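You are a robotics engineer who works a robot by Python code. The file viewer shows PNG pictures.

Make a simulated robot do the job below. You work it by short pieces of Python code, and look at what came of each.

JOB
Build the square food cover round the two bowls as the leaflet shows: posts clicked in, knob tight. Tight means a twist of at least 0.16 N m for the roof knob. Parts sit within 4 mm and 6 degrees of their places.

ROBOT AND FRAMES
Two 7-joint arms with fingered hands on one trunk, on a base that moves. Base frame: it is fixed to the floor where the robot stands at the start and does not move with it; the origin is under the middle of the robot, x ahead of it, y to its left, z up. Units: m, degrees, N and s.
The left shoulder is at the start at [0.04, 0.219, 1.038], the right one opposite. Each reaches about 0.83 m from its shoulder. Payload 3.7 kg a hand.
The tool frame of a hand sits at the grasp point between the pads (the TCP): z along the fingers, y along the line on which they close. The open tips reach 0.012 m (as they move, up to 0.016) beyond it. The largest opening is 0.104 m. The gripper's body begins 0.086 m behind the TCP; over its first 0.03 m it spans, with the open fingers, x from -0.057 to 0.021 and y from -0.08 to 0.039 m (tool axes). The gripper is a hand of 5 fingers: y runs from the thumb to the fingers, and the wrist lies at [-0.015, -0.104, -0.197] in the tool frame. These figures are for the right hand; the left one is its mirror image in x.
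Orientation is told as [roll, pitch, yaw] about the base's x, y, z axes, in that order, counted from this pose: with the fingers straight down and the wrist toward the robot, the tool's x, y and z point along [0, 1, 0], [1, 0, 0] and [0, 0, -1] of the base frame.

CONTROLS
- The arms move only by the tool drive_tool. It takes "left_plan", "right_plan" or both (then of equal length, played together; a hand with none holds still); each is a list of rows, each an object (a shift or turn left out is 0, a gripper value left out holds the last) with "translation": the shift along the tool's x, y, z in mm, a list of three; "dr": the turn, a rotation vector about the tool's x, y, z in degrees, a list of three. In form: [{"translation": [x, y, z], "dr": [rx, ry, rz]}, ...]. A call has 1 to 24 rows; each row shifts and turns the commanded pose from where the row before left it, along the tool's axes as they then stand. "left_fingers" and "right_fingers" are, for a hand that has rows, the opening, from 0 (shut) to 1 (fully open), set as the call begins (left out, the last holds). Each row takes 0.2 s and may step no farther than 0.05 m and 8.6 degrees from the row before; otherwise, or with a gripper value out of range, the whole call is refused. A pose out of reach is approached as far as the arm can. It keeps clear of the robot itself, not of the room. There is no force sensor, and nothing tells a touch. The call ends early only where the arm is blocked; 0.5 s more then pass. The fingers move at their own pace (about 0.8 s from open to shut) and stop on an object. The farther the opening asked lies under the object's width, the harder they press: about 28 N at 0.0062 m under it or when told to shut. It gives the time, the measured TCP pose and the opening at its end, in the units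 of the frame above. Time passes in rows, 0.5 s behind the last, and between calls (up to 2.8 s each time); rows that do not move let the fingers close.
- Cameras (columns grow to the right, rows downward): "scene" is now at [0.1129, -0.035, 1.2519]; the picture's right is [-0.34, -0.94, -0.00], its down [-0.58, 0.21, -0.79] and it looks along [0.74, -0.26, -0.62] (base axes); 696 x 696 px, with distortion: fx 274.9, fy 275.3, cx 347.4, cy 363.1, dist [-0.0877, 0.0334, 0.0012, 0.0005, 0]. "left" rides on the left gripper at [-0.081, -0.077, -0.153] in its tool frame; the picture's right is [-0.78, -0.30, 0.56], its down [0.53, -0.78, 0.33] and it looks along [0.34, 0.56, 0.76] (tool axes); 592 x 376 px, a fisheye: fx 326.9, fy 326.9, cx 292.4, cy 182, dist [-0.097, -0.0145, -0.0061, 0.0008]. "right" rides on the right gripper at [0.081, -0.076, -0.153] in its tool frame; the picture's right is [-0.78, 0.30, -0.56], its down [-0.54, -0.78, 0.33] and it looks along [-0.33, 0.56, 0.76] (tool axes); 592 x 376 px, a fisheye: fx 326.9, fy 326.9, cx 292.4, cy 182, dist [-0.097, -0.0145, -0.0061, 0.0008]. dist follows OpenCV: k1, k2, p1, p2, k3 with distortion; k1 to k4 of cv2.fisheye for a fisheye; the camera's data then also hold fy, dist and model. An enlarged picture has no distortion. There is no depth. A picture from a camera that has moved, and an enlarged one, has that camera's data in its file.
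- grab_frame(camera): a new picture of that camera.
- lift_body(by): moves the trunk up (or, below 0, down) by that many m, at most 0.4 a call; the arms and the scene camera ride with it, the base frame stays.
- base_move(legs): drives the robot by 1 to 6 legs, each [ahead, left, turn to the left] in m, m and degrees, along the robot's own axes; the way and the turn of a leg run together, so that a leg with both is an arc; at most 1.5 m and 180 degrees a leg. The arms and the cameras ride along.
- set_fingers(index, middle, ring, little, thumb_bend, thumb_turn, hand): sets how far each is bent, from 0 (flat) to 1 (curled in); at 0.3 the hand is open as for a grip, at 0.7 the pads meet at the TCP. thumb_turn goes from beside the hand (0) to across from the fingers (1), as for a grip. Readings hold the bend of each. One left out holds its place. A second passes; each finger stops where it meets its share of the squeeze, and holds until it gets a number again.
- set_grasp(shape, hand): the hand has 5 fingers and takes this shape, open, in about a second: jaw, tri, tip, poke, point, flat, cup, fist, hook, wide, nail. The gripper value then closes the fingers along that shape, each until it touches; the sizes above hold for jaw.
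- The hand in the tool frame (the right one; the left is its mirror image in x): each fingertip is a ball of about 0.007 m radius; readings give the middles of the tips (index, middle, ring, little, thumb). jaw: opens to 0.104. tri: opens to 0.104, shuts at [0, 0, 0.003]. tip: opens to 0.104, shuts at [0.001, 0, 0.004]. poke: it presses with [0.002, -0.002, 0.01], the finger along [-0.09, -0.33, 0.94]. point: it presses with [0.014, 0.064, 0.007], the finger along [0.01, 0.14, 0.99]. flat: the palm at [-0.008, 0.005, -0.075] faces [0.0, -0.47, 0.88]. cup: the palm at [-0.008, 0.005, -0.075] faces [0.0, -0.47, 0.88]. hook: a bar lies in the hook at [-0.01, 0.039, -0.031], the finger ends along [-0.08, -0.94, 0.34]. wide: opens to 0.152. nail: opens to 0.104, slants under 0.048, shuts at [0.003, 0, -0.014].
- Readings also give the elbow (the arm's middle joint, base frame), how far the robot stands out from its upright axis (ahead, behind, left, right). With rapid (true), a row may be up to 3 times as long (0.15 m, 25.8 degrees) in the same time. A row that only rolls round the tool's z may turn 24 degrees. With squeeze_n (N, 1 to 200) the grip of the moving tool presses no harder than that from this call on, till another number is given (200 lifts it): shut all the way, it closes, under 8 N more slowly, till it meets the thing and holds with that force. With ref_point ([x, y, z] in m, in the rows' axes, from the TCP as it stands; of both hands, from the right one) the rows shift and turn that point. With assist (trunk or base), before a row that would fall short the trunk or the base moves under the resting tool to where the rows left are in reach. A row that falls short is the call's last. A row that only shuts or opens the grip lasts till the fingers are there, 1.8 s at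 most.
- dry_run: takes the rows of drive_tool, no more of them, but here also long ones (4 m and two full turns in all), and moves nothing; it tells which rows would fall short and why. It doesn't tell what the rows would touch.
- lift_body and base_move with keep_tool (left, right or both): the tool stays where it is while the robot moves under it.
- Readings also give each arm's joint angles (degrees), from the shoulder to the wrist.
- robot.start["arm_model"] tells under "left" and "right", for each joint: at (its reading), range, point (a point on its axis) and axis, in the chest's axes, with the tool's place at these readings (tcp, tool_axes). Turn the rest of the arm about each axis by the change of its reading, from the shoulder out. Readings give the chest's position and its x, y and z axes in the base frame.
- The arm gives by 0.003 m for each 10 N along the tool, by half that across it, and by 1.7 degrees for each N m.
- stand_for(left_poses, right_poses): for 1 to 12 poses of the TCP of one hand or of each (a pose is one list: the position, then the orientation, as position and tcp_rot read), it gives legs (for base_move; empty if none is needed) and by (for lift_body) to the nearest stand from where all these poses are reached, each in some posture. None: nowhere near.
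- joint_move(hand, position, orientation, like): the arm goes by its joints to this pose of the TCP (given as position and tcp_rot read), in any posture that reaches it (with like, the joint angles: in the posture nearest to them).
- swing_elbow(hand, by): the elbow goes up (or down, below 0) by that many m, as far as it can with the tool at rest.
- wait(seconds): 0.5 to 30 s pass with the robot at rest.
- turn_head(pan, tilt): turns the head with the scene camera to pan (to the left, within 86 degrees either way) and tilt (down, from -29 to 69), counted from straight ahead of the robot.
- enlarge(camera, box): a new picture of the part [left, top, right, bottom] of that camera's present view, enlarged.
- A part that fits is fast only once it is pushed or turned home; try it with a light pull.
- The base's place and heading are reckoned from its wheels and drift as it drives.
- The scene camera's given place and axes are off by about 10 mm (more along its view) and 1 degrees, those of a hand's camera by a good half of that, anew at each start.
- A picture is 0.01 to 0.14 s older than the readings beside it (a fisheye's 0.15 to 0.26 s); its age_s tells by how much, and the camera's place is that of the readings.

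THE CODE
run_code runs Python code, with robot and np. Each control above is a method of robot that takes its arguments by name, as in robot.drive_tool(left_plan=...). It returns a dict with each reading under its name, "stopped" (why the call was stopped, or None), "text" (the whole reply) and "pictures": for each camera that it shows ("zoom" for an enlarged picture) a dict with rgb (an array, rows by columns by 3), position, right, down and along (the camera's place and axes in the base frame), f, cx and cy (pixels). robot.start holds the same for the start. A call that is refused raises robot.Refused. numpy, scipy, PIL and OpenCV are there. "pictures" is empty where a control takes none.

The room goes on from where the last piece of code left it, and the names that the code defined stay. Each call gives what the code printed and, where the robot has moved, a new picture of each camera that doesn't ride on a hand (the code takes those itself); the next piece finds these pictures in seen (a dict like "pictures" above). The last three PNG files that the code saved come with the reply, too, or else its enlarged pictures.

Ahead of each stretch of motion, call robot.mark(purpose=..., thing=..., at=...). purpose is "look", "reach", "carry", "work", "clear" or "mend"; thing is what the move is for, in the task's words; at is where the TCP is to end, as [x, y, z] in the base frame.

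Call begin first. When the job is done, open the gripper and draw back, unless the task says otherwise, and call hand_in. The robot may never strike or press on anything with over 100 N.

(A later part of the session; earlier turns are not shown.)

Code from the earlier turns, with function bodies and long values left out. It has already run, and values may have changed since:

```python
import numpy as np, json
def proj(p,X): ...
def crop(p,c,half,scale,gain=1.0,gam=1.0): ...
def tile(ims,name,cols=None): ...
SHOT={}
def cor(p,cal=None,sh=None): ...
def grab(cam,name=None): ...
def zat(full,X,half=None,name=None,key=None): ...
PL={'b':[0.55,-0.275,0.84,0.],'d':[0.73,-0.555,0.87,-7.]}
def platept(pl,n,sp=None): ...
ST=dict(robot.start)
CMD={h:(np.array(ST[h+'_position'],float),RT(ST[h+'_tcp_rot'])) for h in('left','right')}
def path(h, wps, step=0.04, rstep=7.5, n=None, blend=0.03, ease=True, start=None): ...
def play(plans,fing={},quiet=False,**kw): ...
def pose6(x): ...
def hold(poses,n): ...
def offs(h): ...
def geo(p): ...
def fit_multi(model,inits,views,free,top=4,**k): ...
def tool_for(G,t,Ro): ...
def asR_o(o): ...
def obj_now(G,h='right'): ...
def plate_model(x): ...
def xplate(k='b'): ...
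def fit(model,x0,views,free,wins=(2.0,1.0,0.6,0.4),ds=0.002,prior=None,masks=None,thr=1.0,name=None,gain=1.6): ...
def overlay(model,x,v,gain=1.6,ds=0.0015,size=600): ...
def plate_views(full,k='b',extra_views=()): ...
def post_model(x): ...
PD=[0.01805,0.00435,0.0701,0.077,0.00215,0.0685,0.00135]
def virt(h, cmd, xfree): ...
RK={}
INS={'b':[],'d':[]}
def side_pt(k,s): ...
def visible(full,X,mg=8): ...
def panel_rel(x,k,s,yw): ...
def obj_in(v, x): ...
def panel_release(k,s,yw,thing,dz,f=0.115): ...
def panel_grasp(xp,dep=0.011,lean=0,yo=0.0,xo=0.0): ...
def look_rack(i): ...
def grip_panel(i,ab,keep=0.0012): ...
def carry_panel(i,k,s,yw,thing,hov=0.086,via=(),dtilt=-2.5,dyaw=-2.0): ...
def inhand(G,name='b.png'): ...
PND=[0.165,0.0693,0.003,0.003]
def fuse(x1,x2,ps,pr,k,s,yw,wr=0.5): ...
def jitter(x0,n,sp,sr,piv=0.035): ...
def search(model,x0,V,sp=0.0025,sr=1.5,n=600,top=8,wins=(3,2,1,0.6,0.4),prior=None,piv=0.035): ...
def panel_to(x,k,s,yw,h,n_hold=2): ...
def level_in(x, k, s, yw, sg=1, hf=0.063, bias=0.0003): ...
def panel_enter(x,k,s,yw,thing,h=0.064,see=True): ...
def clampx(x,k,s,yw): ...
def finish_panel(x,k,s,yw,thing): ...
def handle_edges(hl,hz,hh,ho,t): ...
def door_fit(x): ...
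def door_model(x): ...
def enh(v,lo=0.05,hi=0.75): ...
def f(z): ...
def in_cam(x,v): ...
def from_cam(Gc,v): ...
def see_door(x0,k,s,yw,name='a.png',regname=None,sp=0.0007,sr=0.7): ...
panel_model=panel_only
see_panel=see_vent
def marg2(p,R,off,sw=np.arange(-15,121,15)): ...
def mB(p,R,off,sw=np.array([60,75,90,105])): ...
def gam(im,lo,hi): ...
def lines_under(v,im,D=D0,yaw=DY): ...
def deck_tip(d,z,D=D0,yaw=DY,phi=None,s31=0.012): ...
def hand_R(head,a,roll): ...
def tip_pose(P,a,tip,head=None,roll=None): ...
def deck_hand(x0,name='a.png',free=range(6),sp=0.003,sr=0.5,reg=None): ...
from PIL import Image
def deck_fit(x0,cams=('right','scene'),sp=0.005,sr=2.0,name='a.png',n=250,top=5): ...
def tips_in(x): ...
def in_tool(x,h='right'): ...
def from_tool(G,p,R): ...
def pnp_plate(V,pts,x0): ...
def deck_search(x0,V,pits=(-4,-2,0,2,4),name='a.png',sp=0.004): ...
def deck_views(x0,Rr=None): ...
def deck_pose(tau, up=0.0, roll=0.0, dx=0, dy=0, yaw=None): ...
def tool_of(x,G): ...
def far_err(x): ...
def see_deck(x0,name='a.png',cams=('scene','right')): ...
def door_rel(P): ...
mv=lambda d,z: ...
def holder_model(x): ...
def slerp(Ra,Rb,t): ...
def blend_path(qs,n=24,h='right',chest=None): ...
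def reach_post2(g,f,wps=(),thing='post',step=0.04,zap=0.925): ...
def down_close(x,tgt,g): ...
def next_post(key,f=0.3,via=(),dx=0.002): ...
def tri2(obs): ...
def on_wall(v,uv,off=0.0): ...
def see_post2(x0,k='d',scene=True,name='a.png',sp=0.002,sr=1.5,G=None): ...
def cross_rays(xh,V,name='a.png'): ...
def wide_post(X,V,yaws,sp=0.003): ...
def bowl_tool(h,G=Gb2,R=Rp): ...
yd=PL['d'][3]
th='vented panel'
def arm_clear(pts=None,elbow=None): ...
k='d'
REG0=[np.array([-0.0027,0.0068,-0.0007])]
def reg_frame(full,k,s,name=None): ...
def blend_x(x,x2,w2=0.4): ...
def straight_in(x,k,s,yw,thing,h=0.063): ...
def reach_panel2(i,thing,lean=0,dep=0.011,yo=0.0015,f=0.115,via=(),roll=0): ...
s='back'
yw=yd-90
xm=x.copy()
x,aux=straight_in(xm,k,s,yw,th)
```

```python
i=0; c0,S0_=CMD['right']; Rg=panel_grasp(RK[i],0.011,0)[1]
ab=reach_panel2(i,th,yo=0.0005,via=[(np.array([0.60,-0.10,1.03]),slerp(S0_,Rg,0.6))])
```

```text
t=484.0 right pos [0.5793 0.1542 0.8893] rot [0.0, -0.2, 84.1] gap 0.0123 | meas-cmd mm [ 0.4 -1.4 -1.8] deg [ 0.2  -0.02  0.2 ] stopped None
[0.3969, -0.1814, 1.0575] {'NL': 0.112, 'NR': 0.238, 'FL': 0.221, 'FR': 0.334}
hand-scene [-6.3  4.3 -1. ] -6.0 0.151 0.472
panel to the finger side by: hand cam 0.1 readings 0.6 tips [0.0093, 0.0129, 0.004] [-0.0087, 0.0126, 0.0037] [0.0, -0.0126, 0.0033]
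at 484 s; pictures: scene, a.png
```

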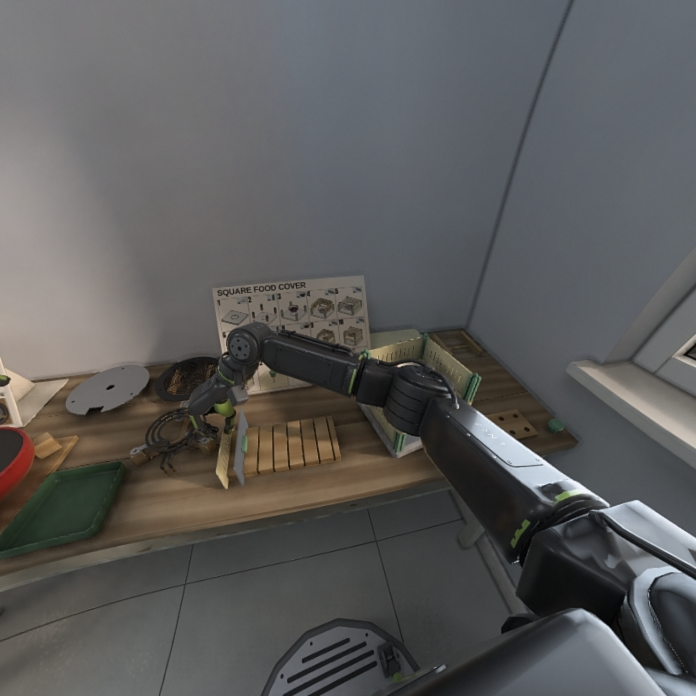

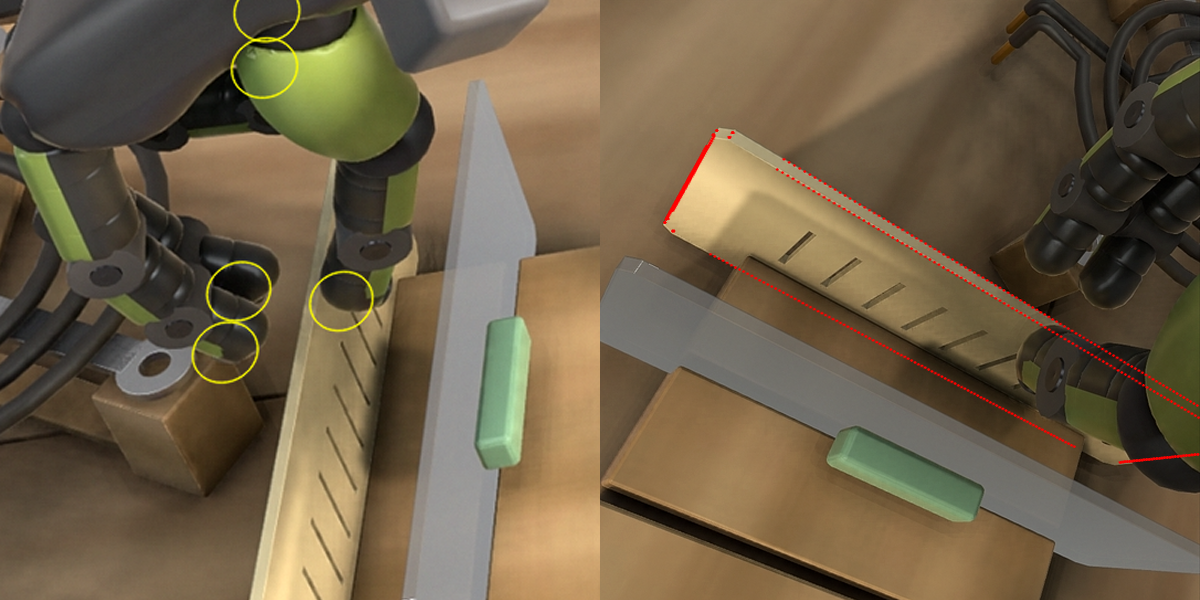

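```python
ok=grip_panel(i,(0.7,0.7),keep=0.0); print(ok,ST['right_elbow'],arm_clear())
s='left'; yw=yd
if ok:
    REG0[0]=np.array([-0.0025,0.004,-0.001])
    G=carry_panel(i,k,s,yw,th,dtilt=-3.5,dyaw=-0.8)
    if G is not None: x,aux=see_panel(obj_now(G),k,s,yw,regname='b.png')
```

```text
give [-1.2 -2.3  1.9]
t=486.4 right pos [0.5782 0.1531 0.8651] rot [0.0, -0.3, 84.1] gap 0.0013 | meas-cmd mm [-0.8 -3.2 -0. ] deg [ 0.3  -0.03  0.2 ] stopped None
[0.0087, 0.0059, 0.003] [-0.0096, 0.0062, 0.0041] [-0.0014, -0.0076, 0.0023]
True [0.3934, -0.1819, 1.0437] {'NL': 0.104, 'NR': 0.235, 'FL': 0.216, 'FR': 0.333}
every row is in reach
right fingertips at the last pose, as now bent (base frame): [[0.545, -0.2, 0.963], [0.563, -0.198, 0.962], [0.581, -0.213, 1.024], [0.592, -0.213, 1.03], [0.556, -0.212, 0.963]]
t=491.5 right pos [ 0.556  -0.2039  1.0498] rot [-0.1, -3.9, 97.1] gap 0.0 | meas-cmd mm [ 1.4 -1.  -3. ] deg [ 0.1  -0.03  0.1 ] stopped None
[81.1, 44.1, -51.4, 70.3, 112.3, -103.0, -62.9] [0.3281, -0.3893, 1.1091]
reg scene seen-ref mm [-0.3  0.1  0.2] deg [0.01 0.01 0.19] 0.204 0.354 [1114, 789, 682, 695]
reg right seen-ref mm [-3.5  4.8 -1.8] deg [0.11 0.07 0.23] 0.109 0.154 [313, 210]
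right 0.054 0.3 ends (along, across, height) mm [-3.47 -2.36 80.4 ] [-3.51 -1.81 83.98] tilt,pitch,yaw [-1.82 -1.24  0.19]
scene 0.093 0.614 ends (along, across, height) mm [-2.36 -3.99 84.03] [-2.41 -3.46 87.96] tilt,pitch,yaw [-1.17 -1.37  0.18]
fused miss [1.0, 1.0] ends (along, across, height) mm [-4.04 -3.29 83.34] [-4.09 -2.75 87.1 ] tilt,pitch,yaw [-1.5  -1.3   0.19]
at 491 s; pictures: scene, b.png, a.png
```

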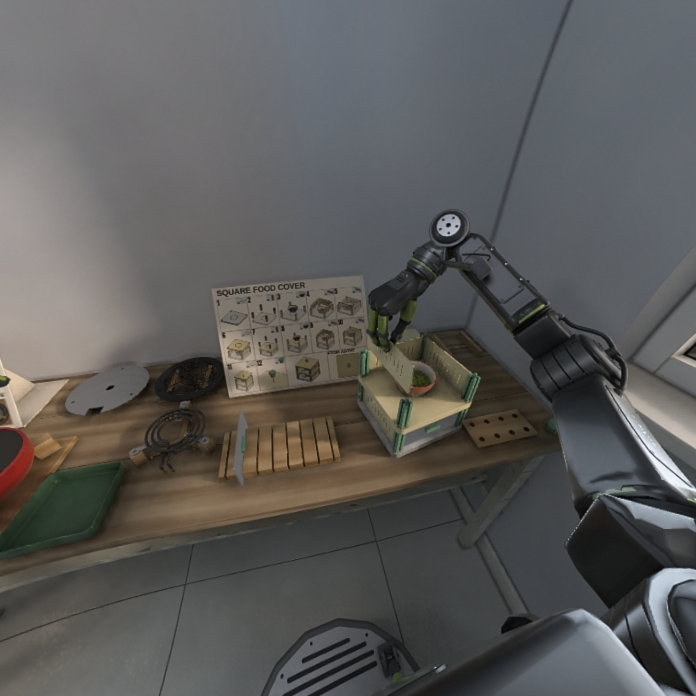

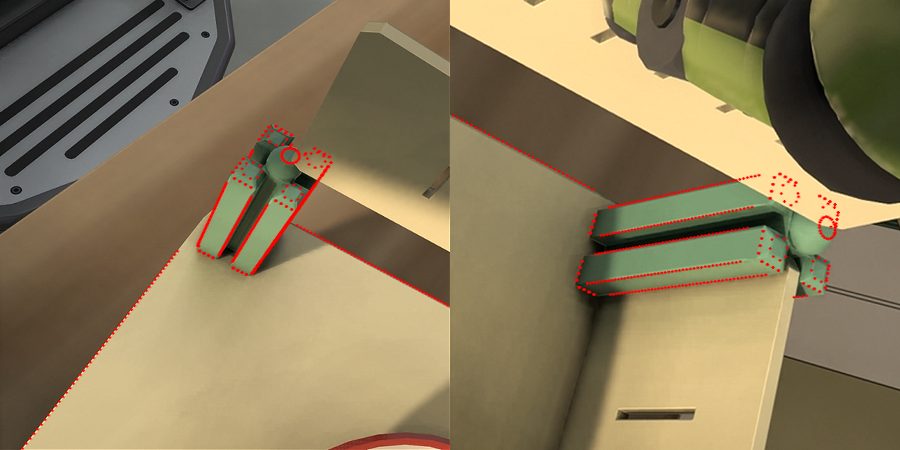

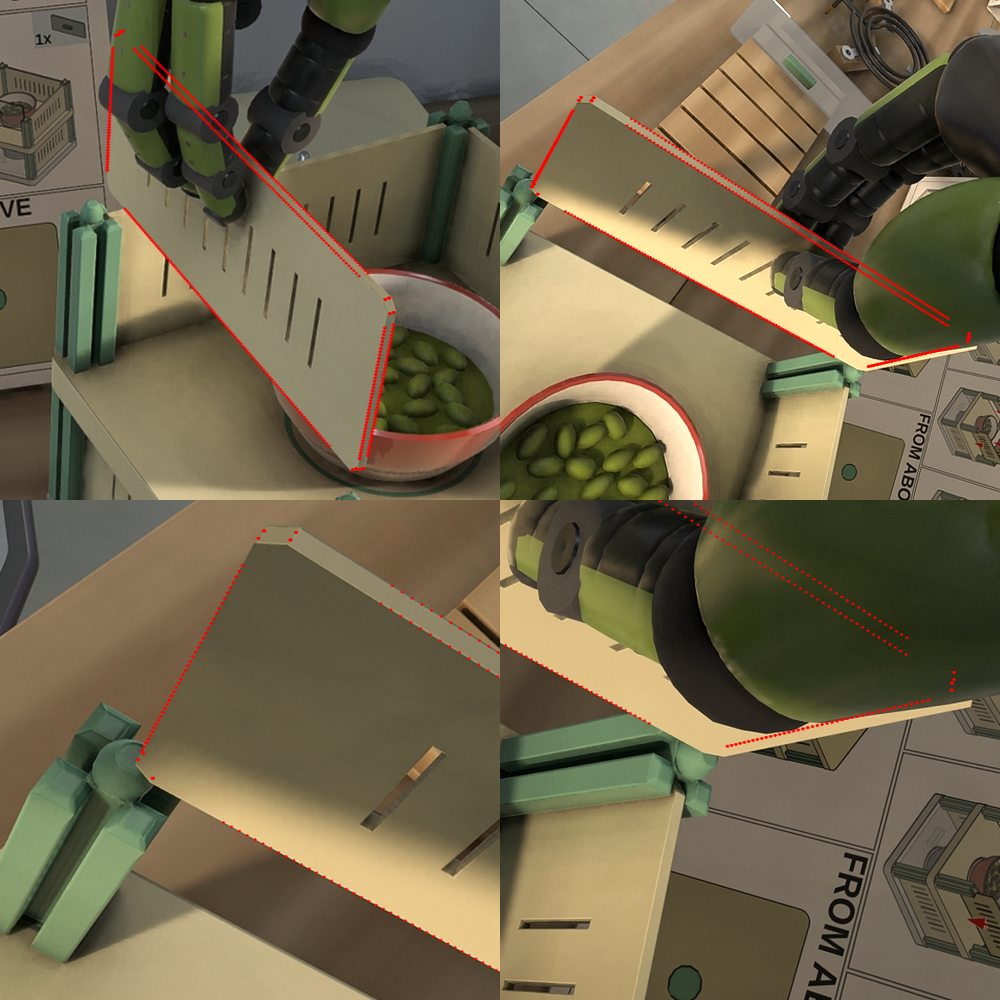

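```python
x1,x2,ps_,pr_=aux
y1,i1=fit_multi(panel_model,jitter(x2,150,0.0008,0.4),pr_,range(6),wins=(1,0.6,0.4),top=5,name='b.png'); print(i1['med'],i1['score'],end=' '); panel_rel(y1,k,s,yw)
x=fuse(y1,x2,ps_,pr_,k,s,yw); GCv=in_cam(y1,pr_[0])
def see_panel(x0,k,s,yw,name='a.png',regname=None,sp=0.0008,sr=0.7):
    global GCv
    S=grab('scene'); Rr=grab('right'); Vs=reg_frame(S,k,s); Vr=reg_frame(Rr,k,s,regname)
    x0=np.r_[from_cam(GCv,Rr),PND]; Ro,t=pose6(x0); mid=t+[0,0,0.03]; ends=[t+Ro@[e*0.075,0,0.015] for e in(-1,1)]
    ps=[zat(S,mid)]; pr=[zat(Rr,mid,140)]+[zat(Rr,X,55) for X in ends if visible(Rr,X)]
    x1,i1=fit_multi(panel_model,jitter(x0,200,sp,sr,0.058),pr,range(6),wins=(1,0.7,0.5,0.35),top=5); print('right',i1['med'],i1['score'],'in-hand change',((x1[:3]-x0[:3])*1e3).round(1),(x1[3:6]-x0[3:6]).round(2)); panel_rel(x1,k,s,yw)
    pri=lambda z:np.r_[(z[:3]-x1[:3])/0.003,(z[3:6]-x1[3:6])/0.7]*0.5
    x2,i2=search(panel_model,x1,ps,0.0015,0.5,n=300,top=4,prior=pri); print('scene',i2['med'],i2['score'],end=' '); panel_rel(x2,k,s,yw)
    x=fuse(x1,x2,ps,pr,k,s,yw); GCv=in_cam(x1,pr[0])
    if name: tile([overlay(panel_model,x2,ps[0],1.2,size=500)]+[overlay(panel_model,x1,v,1.1,size=500) for v in pr],name,2)
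    return x,(x1,x2,ps,pr)
if np.linalg.norm(y1[:3]-x2[:3])<0.003: x,aux=panel_to(x,k,s,yw,0.0755)
```

```text
0.039 0.335 ends (along, across, height) mm [-3.17 -4.04 84.27] [-3.22 -3.55 88.13] tilt,pitch,yaw [-1.04 -1.34  0.17]
fused miss [0.3, 0.3] ends (along, across, height) mm [-2.96 -3.93 84.2 ] [-3.   -3.41 88.09] tilt,pitch,yaw [-1.11 -1.35  0.18]
t=492.9 right pos [ 0.5599 -0.2036  1.0395] rot [1.5, -5.0, 96.9] gap 0.0 | meas-cmd mm [ 1.1 -3.7 -2.8] deg [0.05 0.23 0.19] stopped None
reg scene seen-ref mm [-0.3  0.2  0.3] deg [0.03 0.02 0.18] 0.187 0.34 [1093, 771, 659, 707]
reg right seen-ref mm [-4.5  4.1 -0.9] deg [0.1  0.21 0.37] 0.1 0.159 [307, 211]
right 0.069 0.338 in-hand change [-2.   0.2  0.4] [0.72 1.92 0.38]
ends (along, across, height) mm [-1.6  -1.82 79.94] [-1.72 -0.47 73.79] tilt,pitch,yaw [0.69 2.14 0.47]
scene 0.086 0.609 ends (along, across, height) mm [-0.86 -2.08 79.26] [-0.97 -0.65 73.39] tilt,pitch,yaw [0.49 2.04 0.5 ]
fused miss [0.1, 0.1] ends (along, across, height) mm [-1.47 -1.78 79.76] [-1.59 -0.39 73.75] tilt,pitch,yaw [0.59 2.09 0.48]
at 493 s; pictures: scene, b.png, a.png
```

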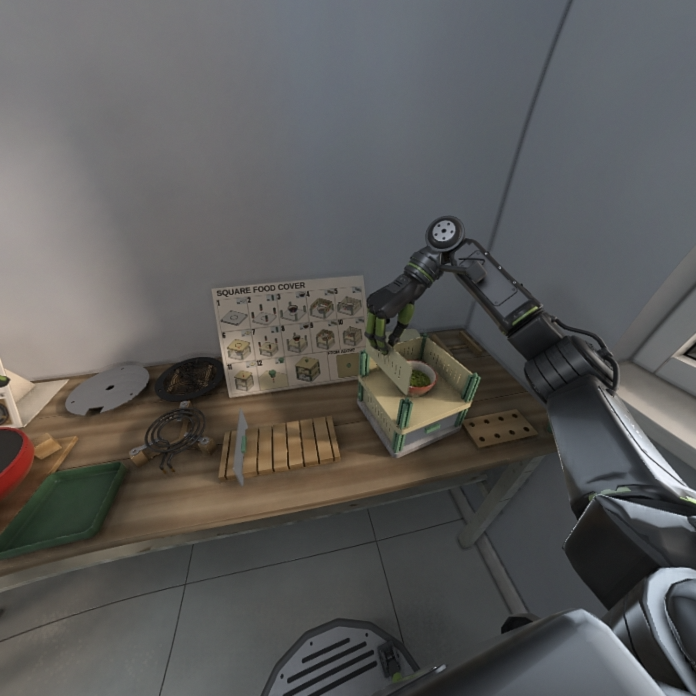

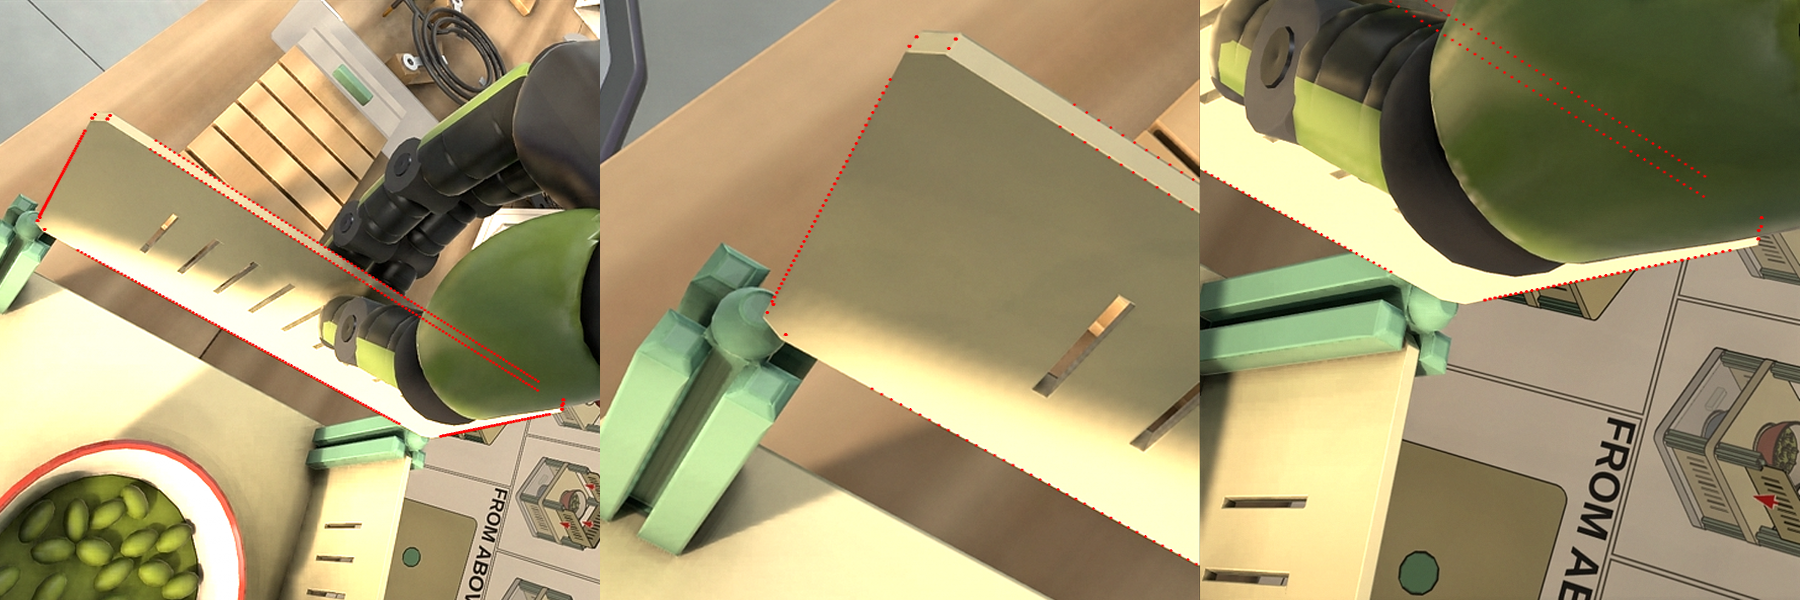

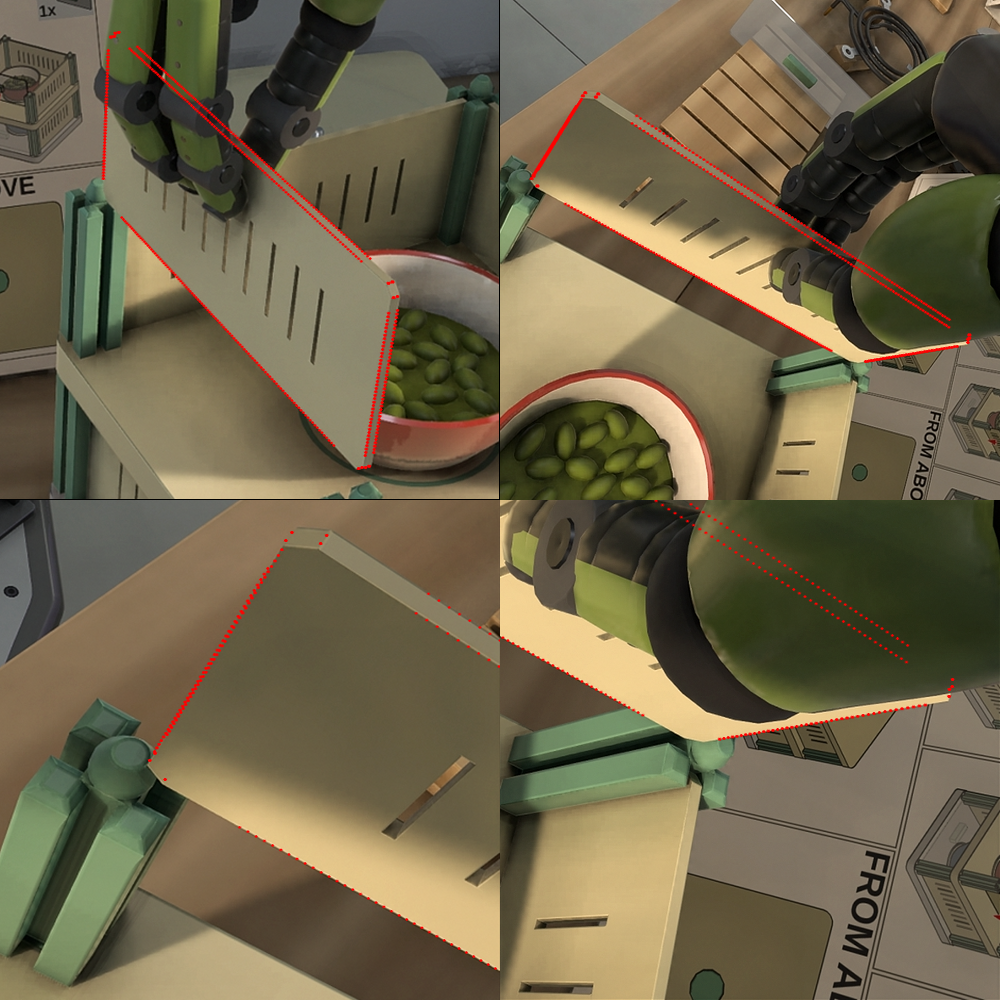

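```python
x,aux=panel_to(x,k,s,yw,0.0752); print(ST['right_fingertips'][:2],ST['right_fingertips'][4])
```

```text
t=494.4 right pos [ 0.5591 -0.2011  1.0407] rot [-0.5, -4.3, 96.7] gap 0.0 | meas-cmd mm [ 1.1 -2.8  0.1] deg [-0.06  0.3   0.3 ] stopped None
reg scene seen-ref mm [-0.3  0.2  0.3] deg [0.03 0.04 0.18] 0.189 0.342 [1100, 777, 661, 706]
reg right seen-ref mm [-3.4  3.6 -1.4] deg [0.11 0.1  0.26] 0.134 0.157 [318, 215]
right 0.069 0.357 in-hand change [-0.  0. -0.] [0.01 0.07 0.02]
ends (along, across, height) mm [-1.3  -0.12 77.03] [-1.3  -0.06 76.49] tilt,pitch,yaw [0.06 0.19 0.02]
scene 0.078 0.5 ends (along, across, height) mm [-0.59 -0.15 76.14] [-0.59 -0.55 76.08] tilt,pitch,yaw [-0.14  0.02 -0.14]
fused miss [0.0, 0.0] ends (along, across, height) mm [-1.17  0.05 76.76] [-1.17 -0.13 76.45] tilt,pitch,yaw [-0.04  0.11 -0.06]
[[0.0093, 0.0062, 0.0035], [-0.0077, 0.0062, 0.0037]] [0.0003, -0.0071, 0.0032]
at 494 s; pictures: scene, a.png
```

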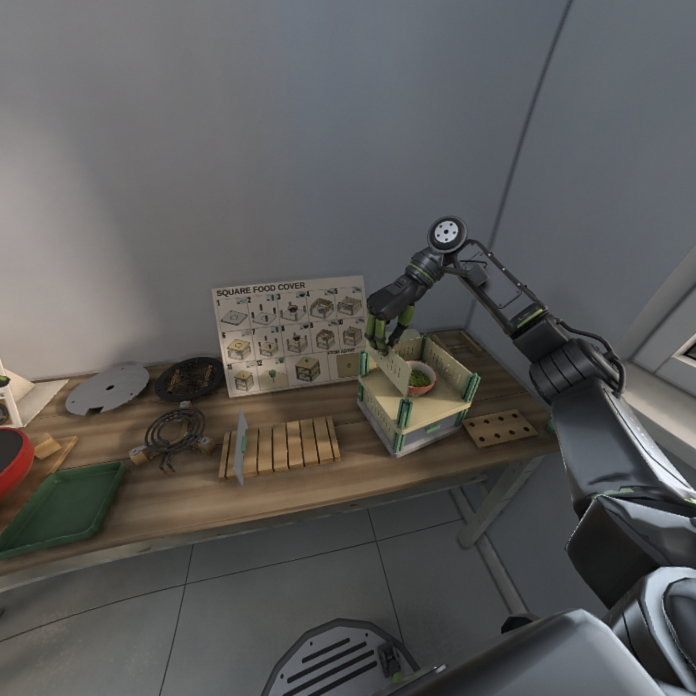

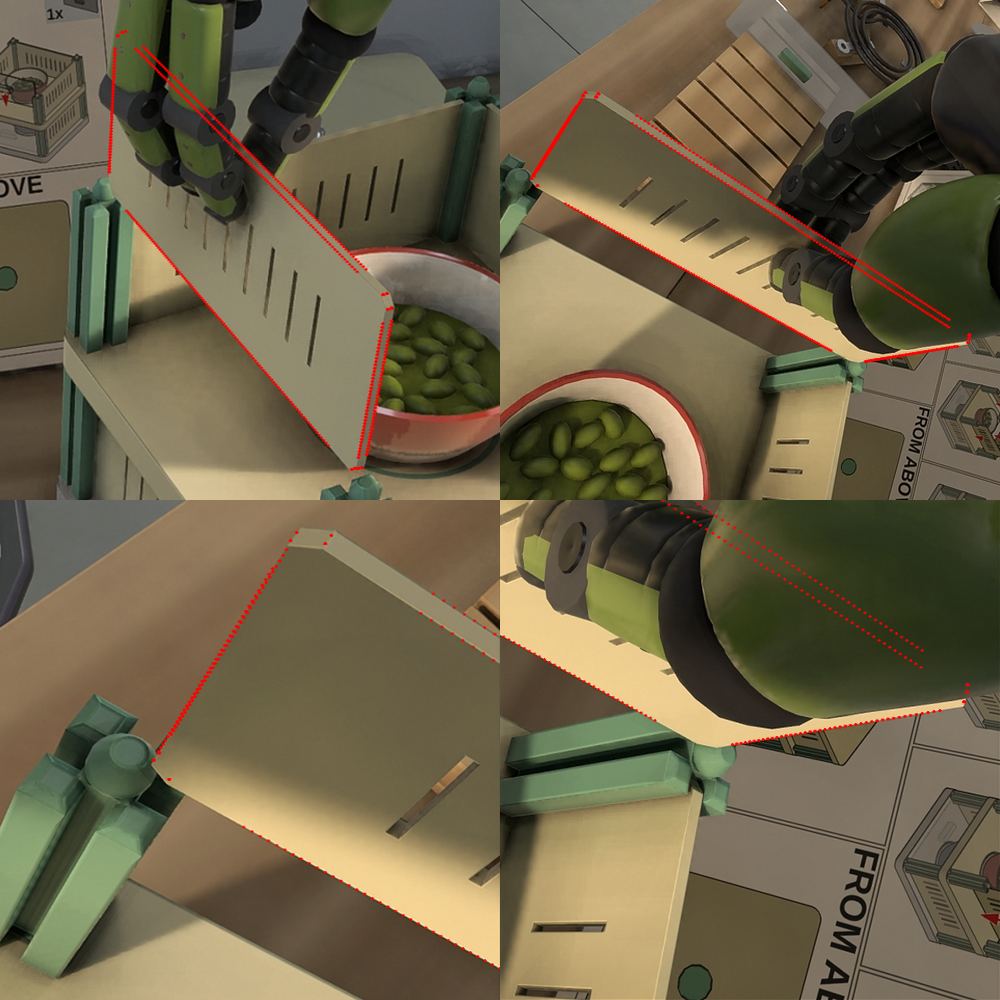

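```python
x,aux=straight_in(blend_x(x,aux[1],0.3),k,s,yw,th)
```

```text
t=495.5 right pos [ 0.5603 -0.2017  1.0261] rot [-1.0, -4.5, 96.8] gap 0.0 | meas-cmd mm [ 1.4 -3.6 -1.1] deg [ 0.12 -0.09  0.28] stopped None
give [ 0.3 -0.8 -1.1]
reg scene seen-ref mm [-0.3  0.2  0.2] deg [0.   0.06 0.11] 0.205 0.287 [915, 616, 625, 714]
reg right seen-ref mm [-6.4  2.1 -0.6] deg [ 0.26 -0.18  0.07] 0.297 0.119 [190, 181]
right 0.081 0.382 in-hand change [-0.1  1.1 -0.2] [ 0.74 -0.06 -1.34]
ends (along, across, height) mm [ 3.66  4.6  62.46] [ 3.62  1.28 62.91] tilt,pitch,yaw [ 0.92 -0.15 -1.15]
scene 0.081 0.473 ends (along, across, height) mm [ 0.97  2.39 60.87] [ 0.91 -1.15 63.51] tilt,pitch,yaw [ 0.88 -0.91 -1.23]
fused miss [1.7, 1.7] ends (along, across, height) mm [ 2.41  3.61 62.41] [ 2.37  0.18 63.95] tilt,pitch,yaw [ 0.9  -0.53 -1.19]
at 496 s; pictures: scene, a.png
```

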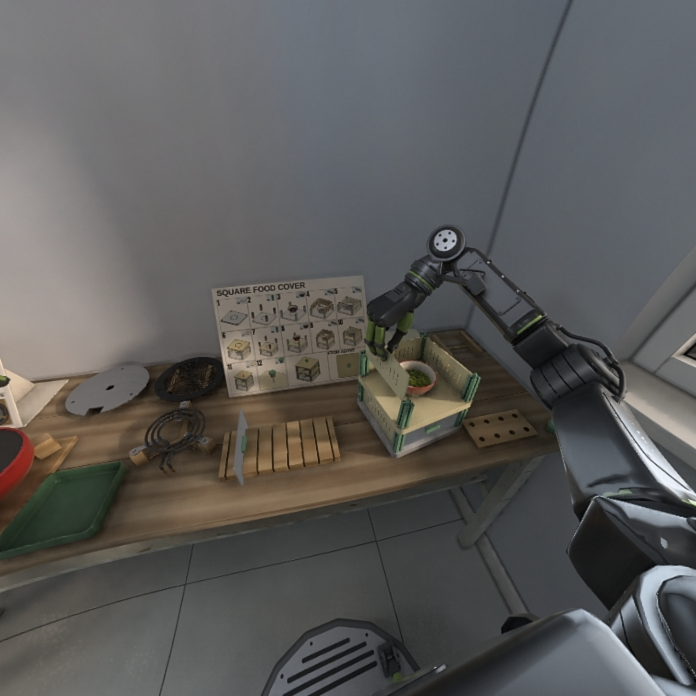

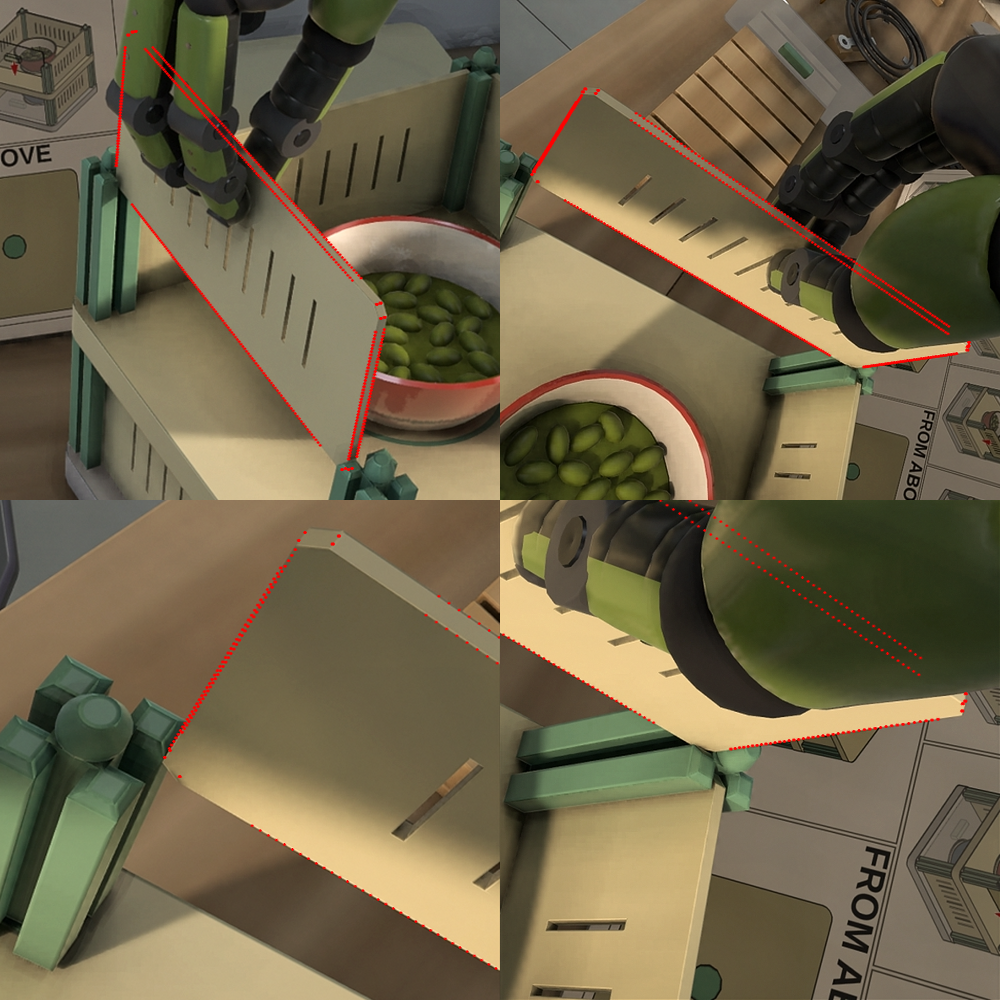

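```python
S=grab('scene'); SHOT.pop(S['shot'],None); hN=platept(PL['d'],'NL'); ps=zat(S,hN+[0,0,0.04]); Rr=grab('right'); SHOT.pop(Rr['shot'],None); pr=zat(Rr,hN+[0,0,0.04],70)
hole=hN; y,info=search(post_model,np.r_[hN,0,0,yd,PD],[ps],sp=0.001,sr=4,n=600,top=8,piv=0.0); print(((y[:3]-hN)*1e3).round(2),y[3:6].round(2),info)
tile([overlay(post_model,y,ps,1.3),crop(ps,proj(cor(ps),hN+[0,0,0.04]),120,2.5,1.3)],'a.png'); Image.fromarray(gam(pr['rgb'],0,0.85)).save('b.png')
x6,info=fit(plate_model,xplate('d'),plate_views(S,'d'),range(6),wins=(3,2,1,0.6,0.4)); print(((x6[:3]-xplate('d')[:3])*1e3).round(1),x6[3:6],info['med'])
```

```text
[ 0.87 -1.35 -1.52] [ 0.06 -3.39  6.52] {'med': 0.158, 'n': [374], 'sd': array([0.0006, 0.0004, 0.0008, 0.1098, 0.1109, 0.2225]), 'score': 0.731}
[-0.6 -0.1 -0. ] [0.0363 0.7422 6.1745] 0.188
at 496 s; pictures: a.png, b.png
```

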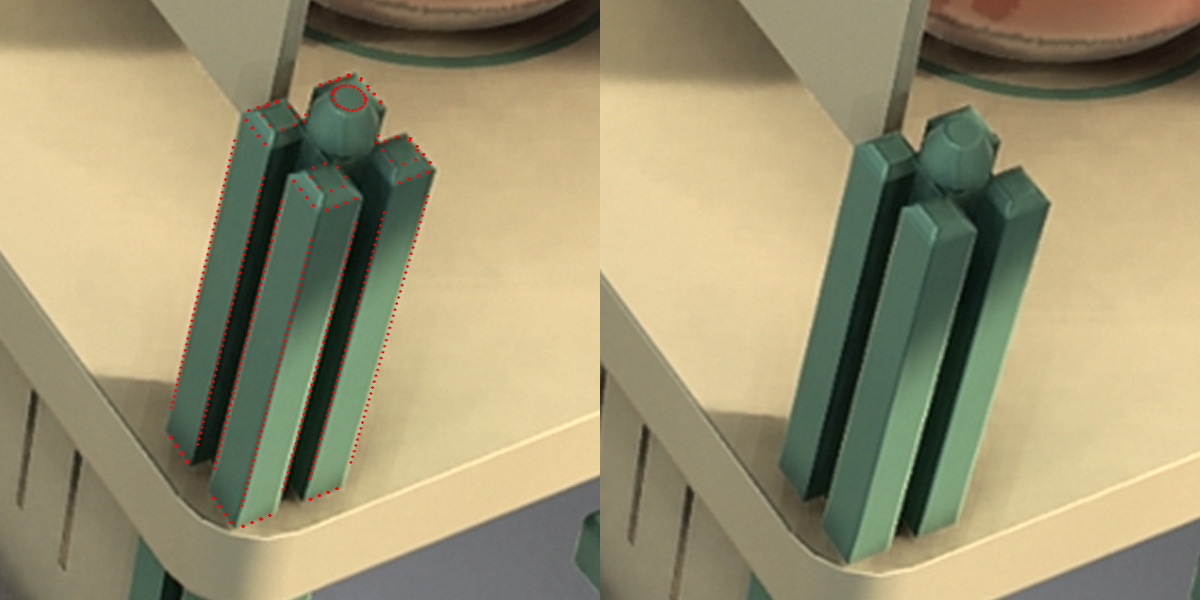

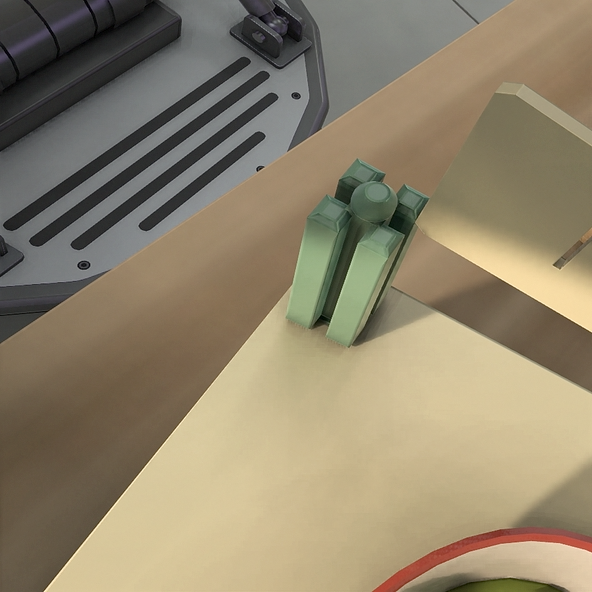

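```python
c0,S0_=CMD['right']; robot.mark(purpose='mend',thing=th,at=[float(v) for v in c0+[0,0,0.014]])
play({'right':hold(path('right',[(c0+[0,0,0.014],S0_)],step=0.005),2)})
def post_state(n,k='d',name='a.png',sr=3):
    S=grab('scene'); SHOT.pop(S['shot'],None); hN=platept(PL[k],n); ps=zat(S,hN+[0,0,0.04])
    y,info=search(post_model,np.r_[hN,0,0,PL[k][3],PD],[ps],sp=0.0007,sr=sr,n=400,top=6,piv=0.0,prior=lambda z:(z[:2]-hN[:2])/0.0005); print(n,((y[:3]-hN)*1e3).round(2),y[3:6].round(2),info['med'],info['score'])
    if name: tile([overlay(post_model,y,ps,1.3),crop(ps,proj(cor(ps),hN+[0,0,0.04]),120,2.5,1.3)],name)
    return y,S
y,S=post_state('NL',name='b.png')
x6,info=fit(plate_model,xplate('d'),plate_views(S,'d'),range(6),wins=(3,2,1,0.6,0.4)); print(((x6[:3]-xplate('d')[:3])*1e3).round(1),x6[3:6],info['med'])
REG0[0]=np.array([-0.0035,0.004,-0.001]); x,aux=see_panel(None,k,s,yw,sp=0.001,sr=1.0)
```

```text
t=496.8 right pos [ 0.5585 -0.2007  1.041 ] rot [-1.0, -4.5, 96.8] gap 0.0 | meas-cmd mm [-0.4 -2.6 -0.2] deg [ 0.12 -0.09  0.28] stopped None
NL [-0.28 -0.46 -0.41] [0.01 0.01 6.64] 0.149 0.738
[-0.8  0.4  0.6] [0.2225 0.4642 6.2606] 0.19
reg scene seen-ref mm [-0.4  0.3  0.3] deg [ 0.01 -0.03  0.23] 0.189 0.344 [1103, 785, 665, 703]
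reg right seen-ref mm [-3.2  2.9 -1.3] deg [0.04 0.11 0.29] 0.126 0.163 [339, 207]
right 0.07 0.368 in-hand change [ 0.3 -0.  -0.1] [-0.11 -0.27 -0.12]
ends (along, across, height) mm [ 0.41  3.53 76.34] [ 0.35 -0.5  78.43] tilt,pitch,yaw [ 0.88 -0.73 -1.4 ]
scene 0.081 0.523 ends (along, across, height) mm [ 1.17  2.82 75.58] [ 1.1 -1.3 78.1] tilt,pitch,yaw [ 0.73 -0.88 -1.43]
fused miss [0.0, 0.0] ends (along, across, height) mm [ 0.36  3.43 76.39] [ 0.3  -0.65 78.69] tilt,pitch,yaw [ 0.81 -0.8  -1.42]
at 497 s; pictures: scene, b.png, a.png
```

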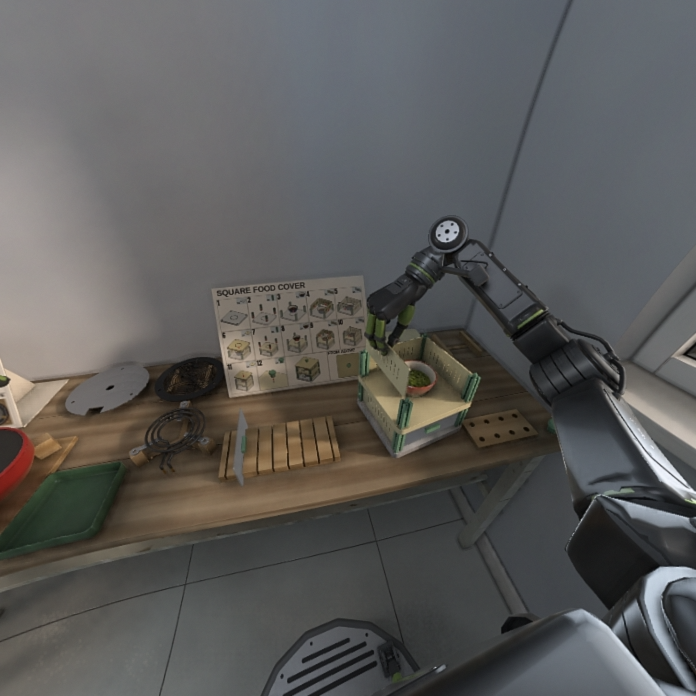

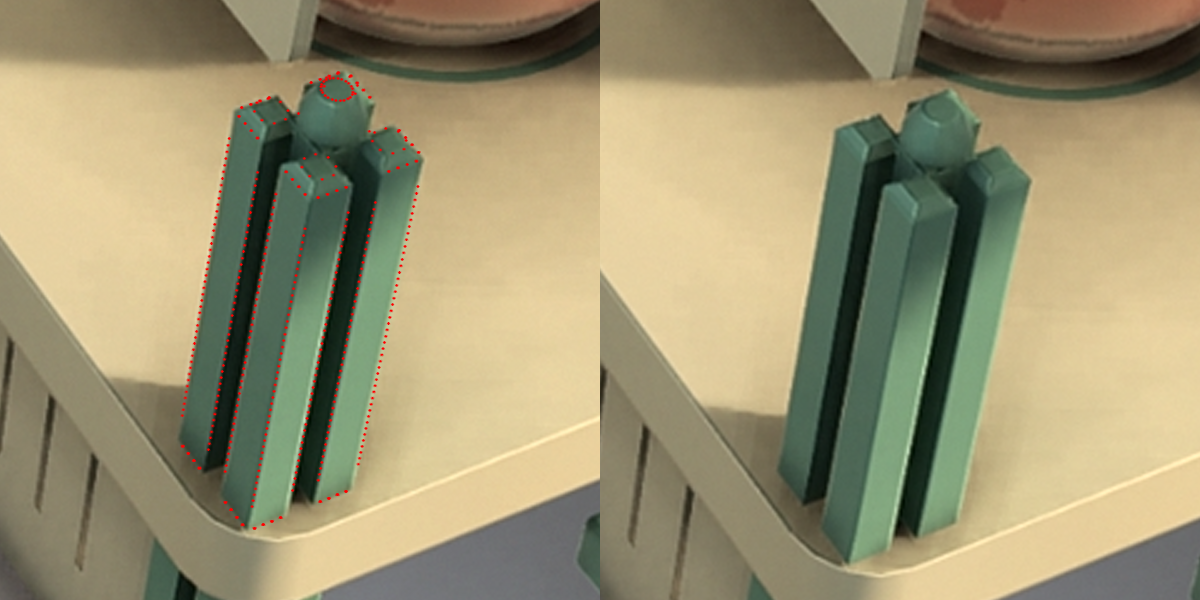

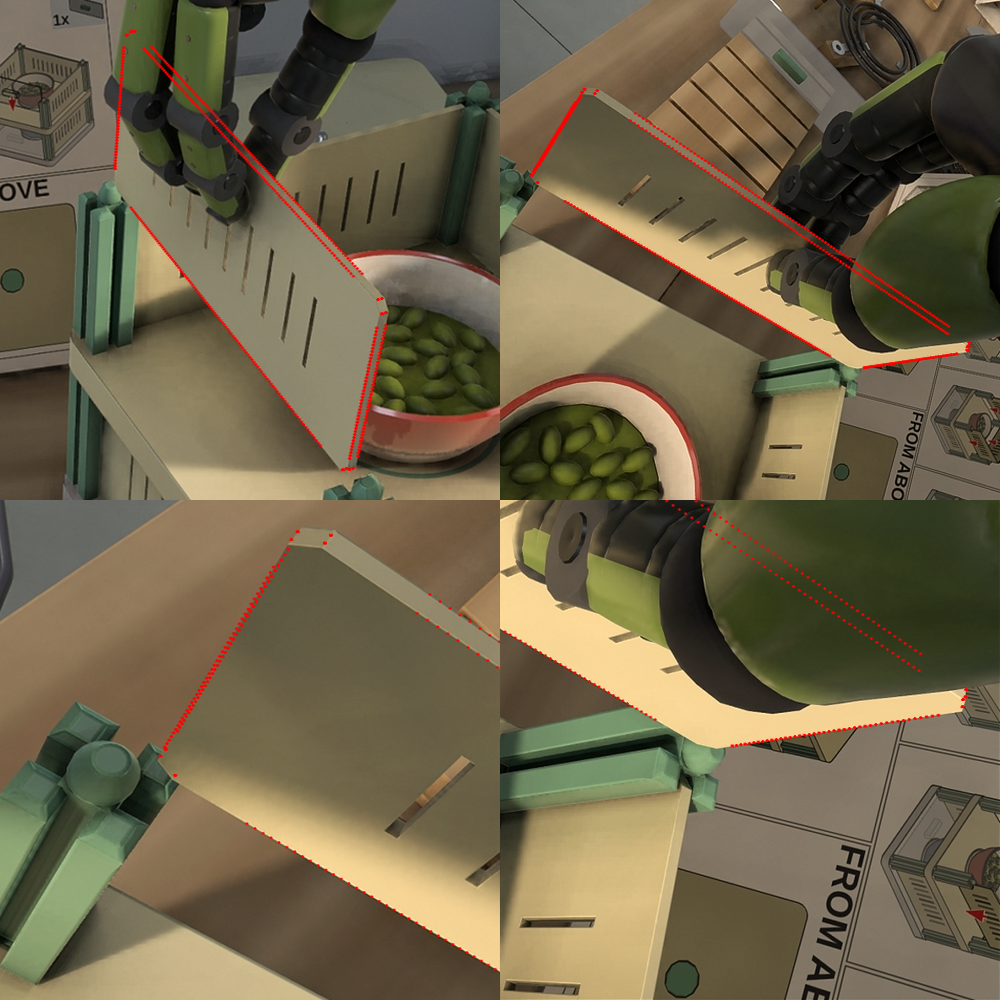

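```python
robot.mark(purpose='carry',thing=th,at=[float(v) for v in side_pt(k,s)+[0,0,0.06]])
x,aux=panel_to(blend_x(x,aux[1],0.3),k,s,yw,0.0735); print(ST['right_fingertips'][:2],ST['right_fingertips'][4])
```

```text
t=498.3 right pos [ 0.5584 -0.2013  1.0372] rot [-0.2, -3.6, 97.7] gap 0.0 | meas-cmd mm [-0.7 -2.8 -0.1] deg [-0.01 -0.16 -0.18] stopped None
reg scene seen-ref mm [-0.4  0.3  0.3] deg [ 0.03 -0.01  0.23] 0.187 0.344 [1094, 754, 658, 709]
reg right seen-ref mm [-4.3  4.7 -1.6] deg [0.15 0.08 0.22] 0.14 0.155 [324, 211]
right 0.078 0.372 in-hand change [-0.  -0.   0.1] [0.04 0.05 0.01]
ends (along, across, height) mm [-0.84  1.02 73.3 ] [-0.84  0.12 72.28] tilt,pitch,yaw [ 0.04  0.36 -0.31]
scene 0.084 0.52 ends (along, across, height) mm [-1.12  1.59 73.52] [-1.13  0.4  72.83] tilt,pitch,yaw [-0.3   0.24 -0.41]
fused miss [0.1, 0.1] ends (along, across, height) mm [-0.7   1.13 73.09] [-0.7   0.08 72.22] tilt,pitch,yaw [-0.13  0.3  -0.36]
[[0.0096, 0.0074, 0.0048], [-0.0077, 0.0062, 0.0037]] [0.0003, -0.0071, 0.0032]
at 498 s; pictures: scene, a.png
```

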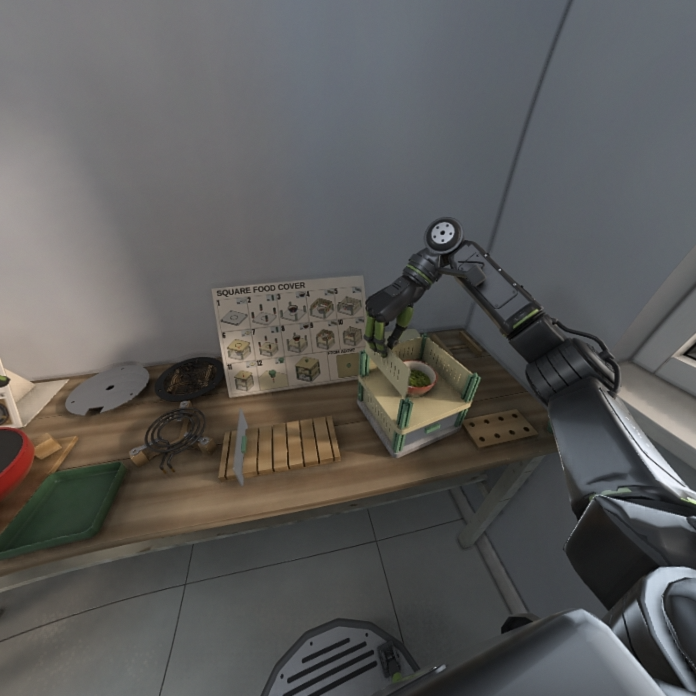

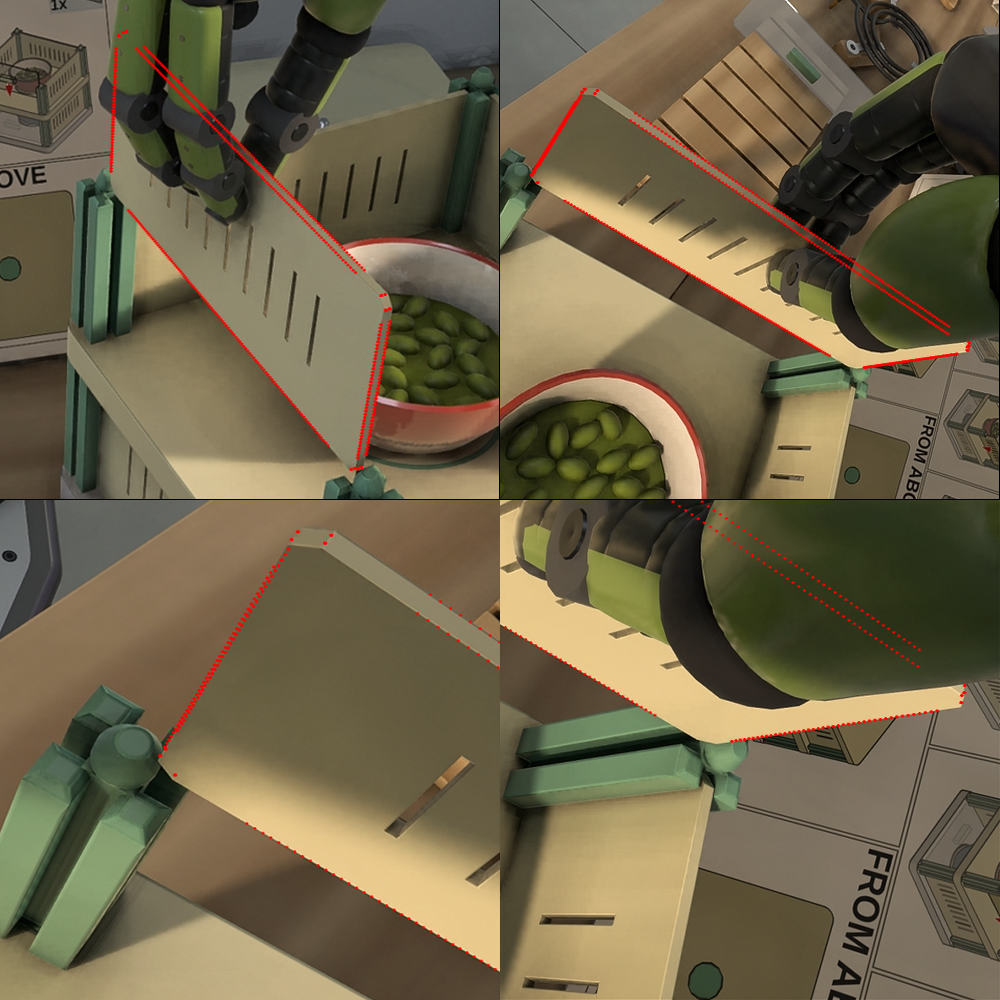

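```python
c=side_pt(k,s); Rz=asR_o([0,0,yw]); Gv=virt('right',CMD['right'],x); o0=offs('right')[0].copy()
robot.mark(purpose='work',thing=th,at=[float(v) for v in tool_for(Gv,c,Rz)[0]])
play({'right':[tool_for(Gv,c+Rz@[0,-0.0002,z],asR_o([0,0,yw+0.1])) for z in (0.0722,0.0712,0.0695,0.067)]}); print('give',((offs('right')[0]-o0)*1e3).round(1))
x,aux=see_panel(None,k,s,yw); print(ST['right_fingertips'][:2],ST['right_fingertips'][4])
```

```text
t=499.4 right pos [ 0.5589 -0.2021  1.0308] rot [-0.2, -4.0, 98.6] gap 0.0 | meas-cmd mm [-0.7 -2.7 -0.9] deg [0.22 0.18 0.26] stopped None
give [ 0.1  0.1 -0.8]
reg scene seen-ref mm [-0.4  0.1  0.2] deg [ 0.   -0.11  0.3 ] 0.193 0.335 [1097, 761, 652, 715]
reg right seen-ref mm [-5.5  2.8 -3.5] deg [ 0.09 -0.13  0.21] 0.135 0.154 [289, 212]
right 0.09 0.385 in-hand change [-0.  -0.   0.1] [0.01 0.01 0.02]
ends (along, across, height) mm [-0.21 -1.06 69.23] [-0.23  0.76 67.64] tilt,pitch,yaw [0.44 0.55 0.63]
scene 0.098 0.528 ends (along, across, height) mm [-0.17 -0.65 66.98] [-0.17  0.28 66.49] tilt,pitch,yaw [0.24 0.17 0.33]
fused miss [0.5, 0.5] ends (along, across, height) mm [-0.09 -0.63 68.06] [-0.1   0.75 67.02] tilt,pitch,yaw [0.34 0.36 0.48]
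[[0.0096, 0.0074, 0.0048], [-0.0077, 0.0062, 0.0037]] [0.0003, -0.0071, 0.0032]
at 499 s; pictures: scene, a.png
```

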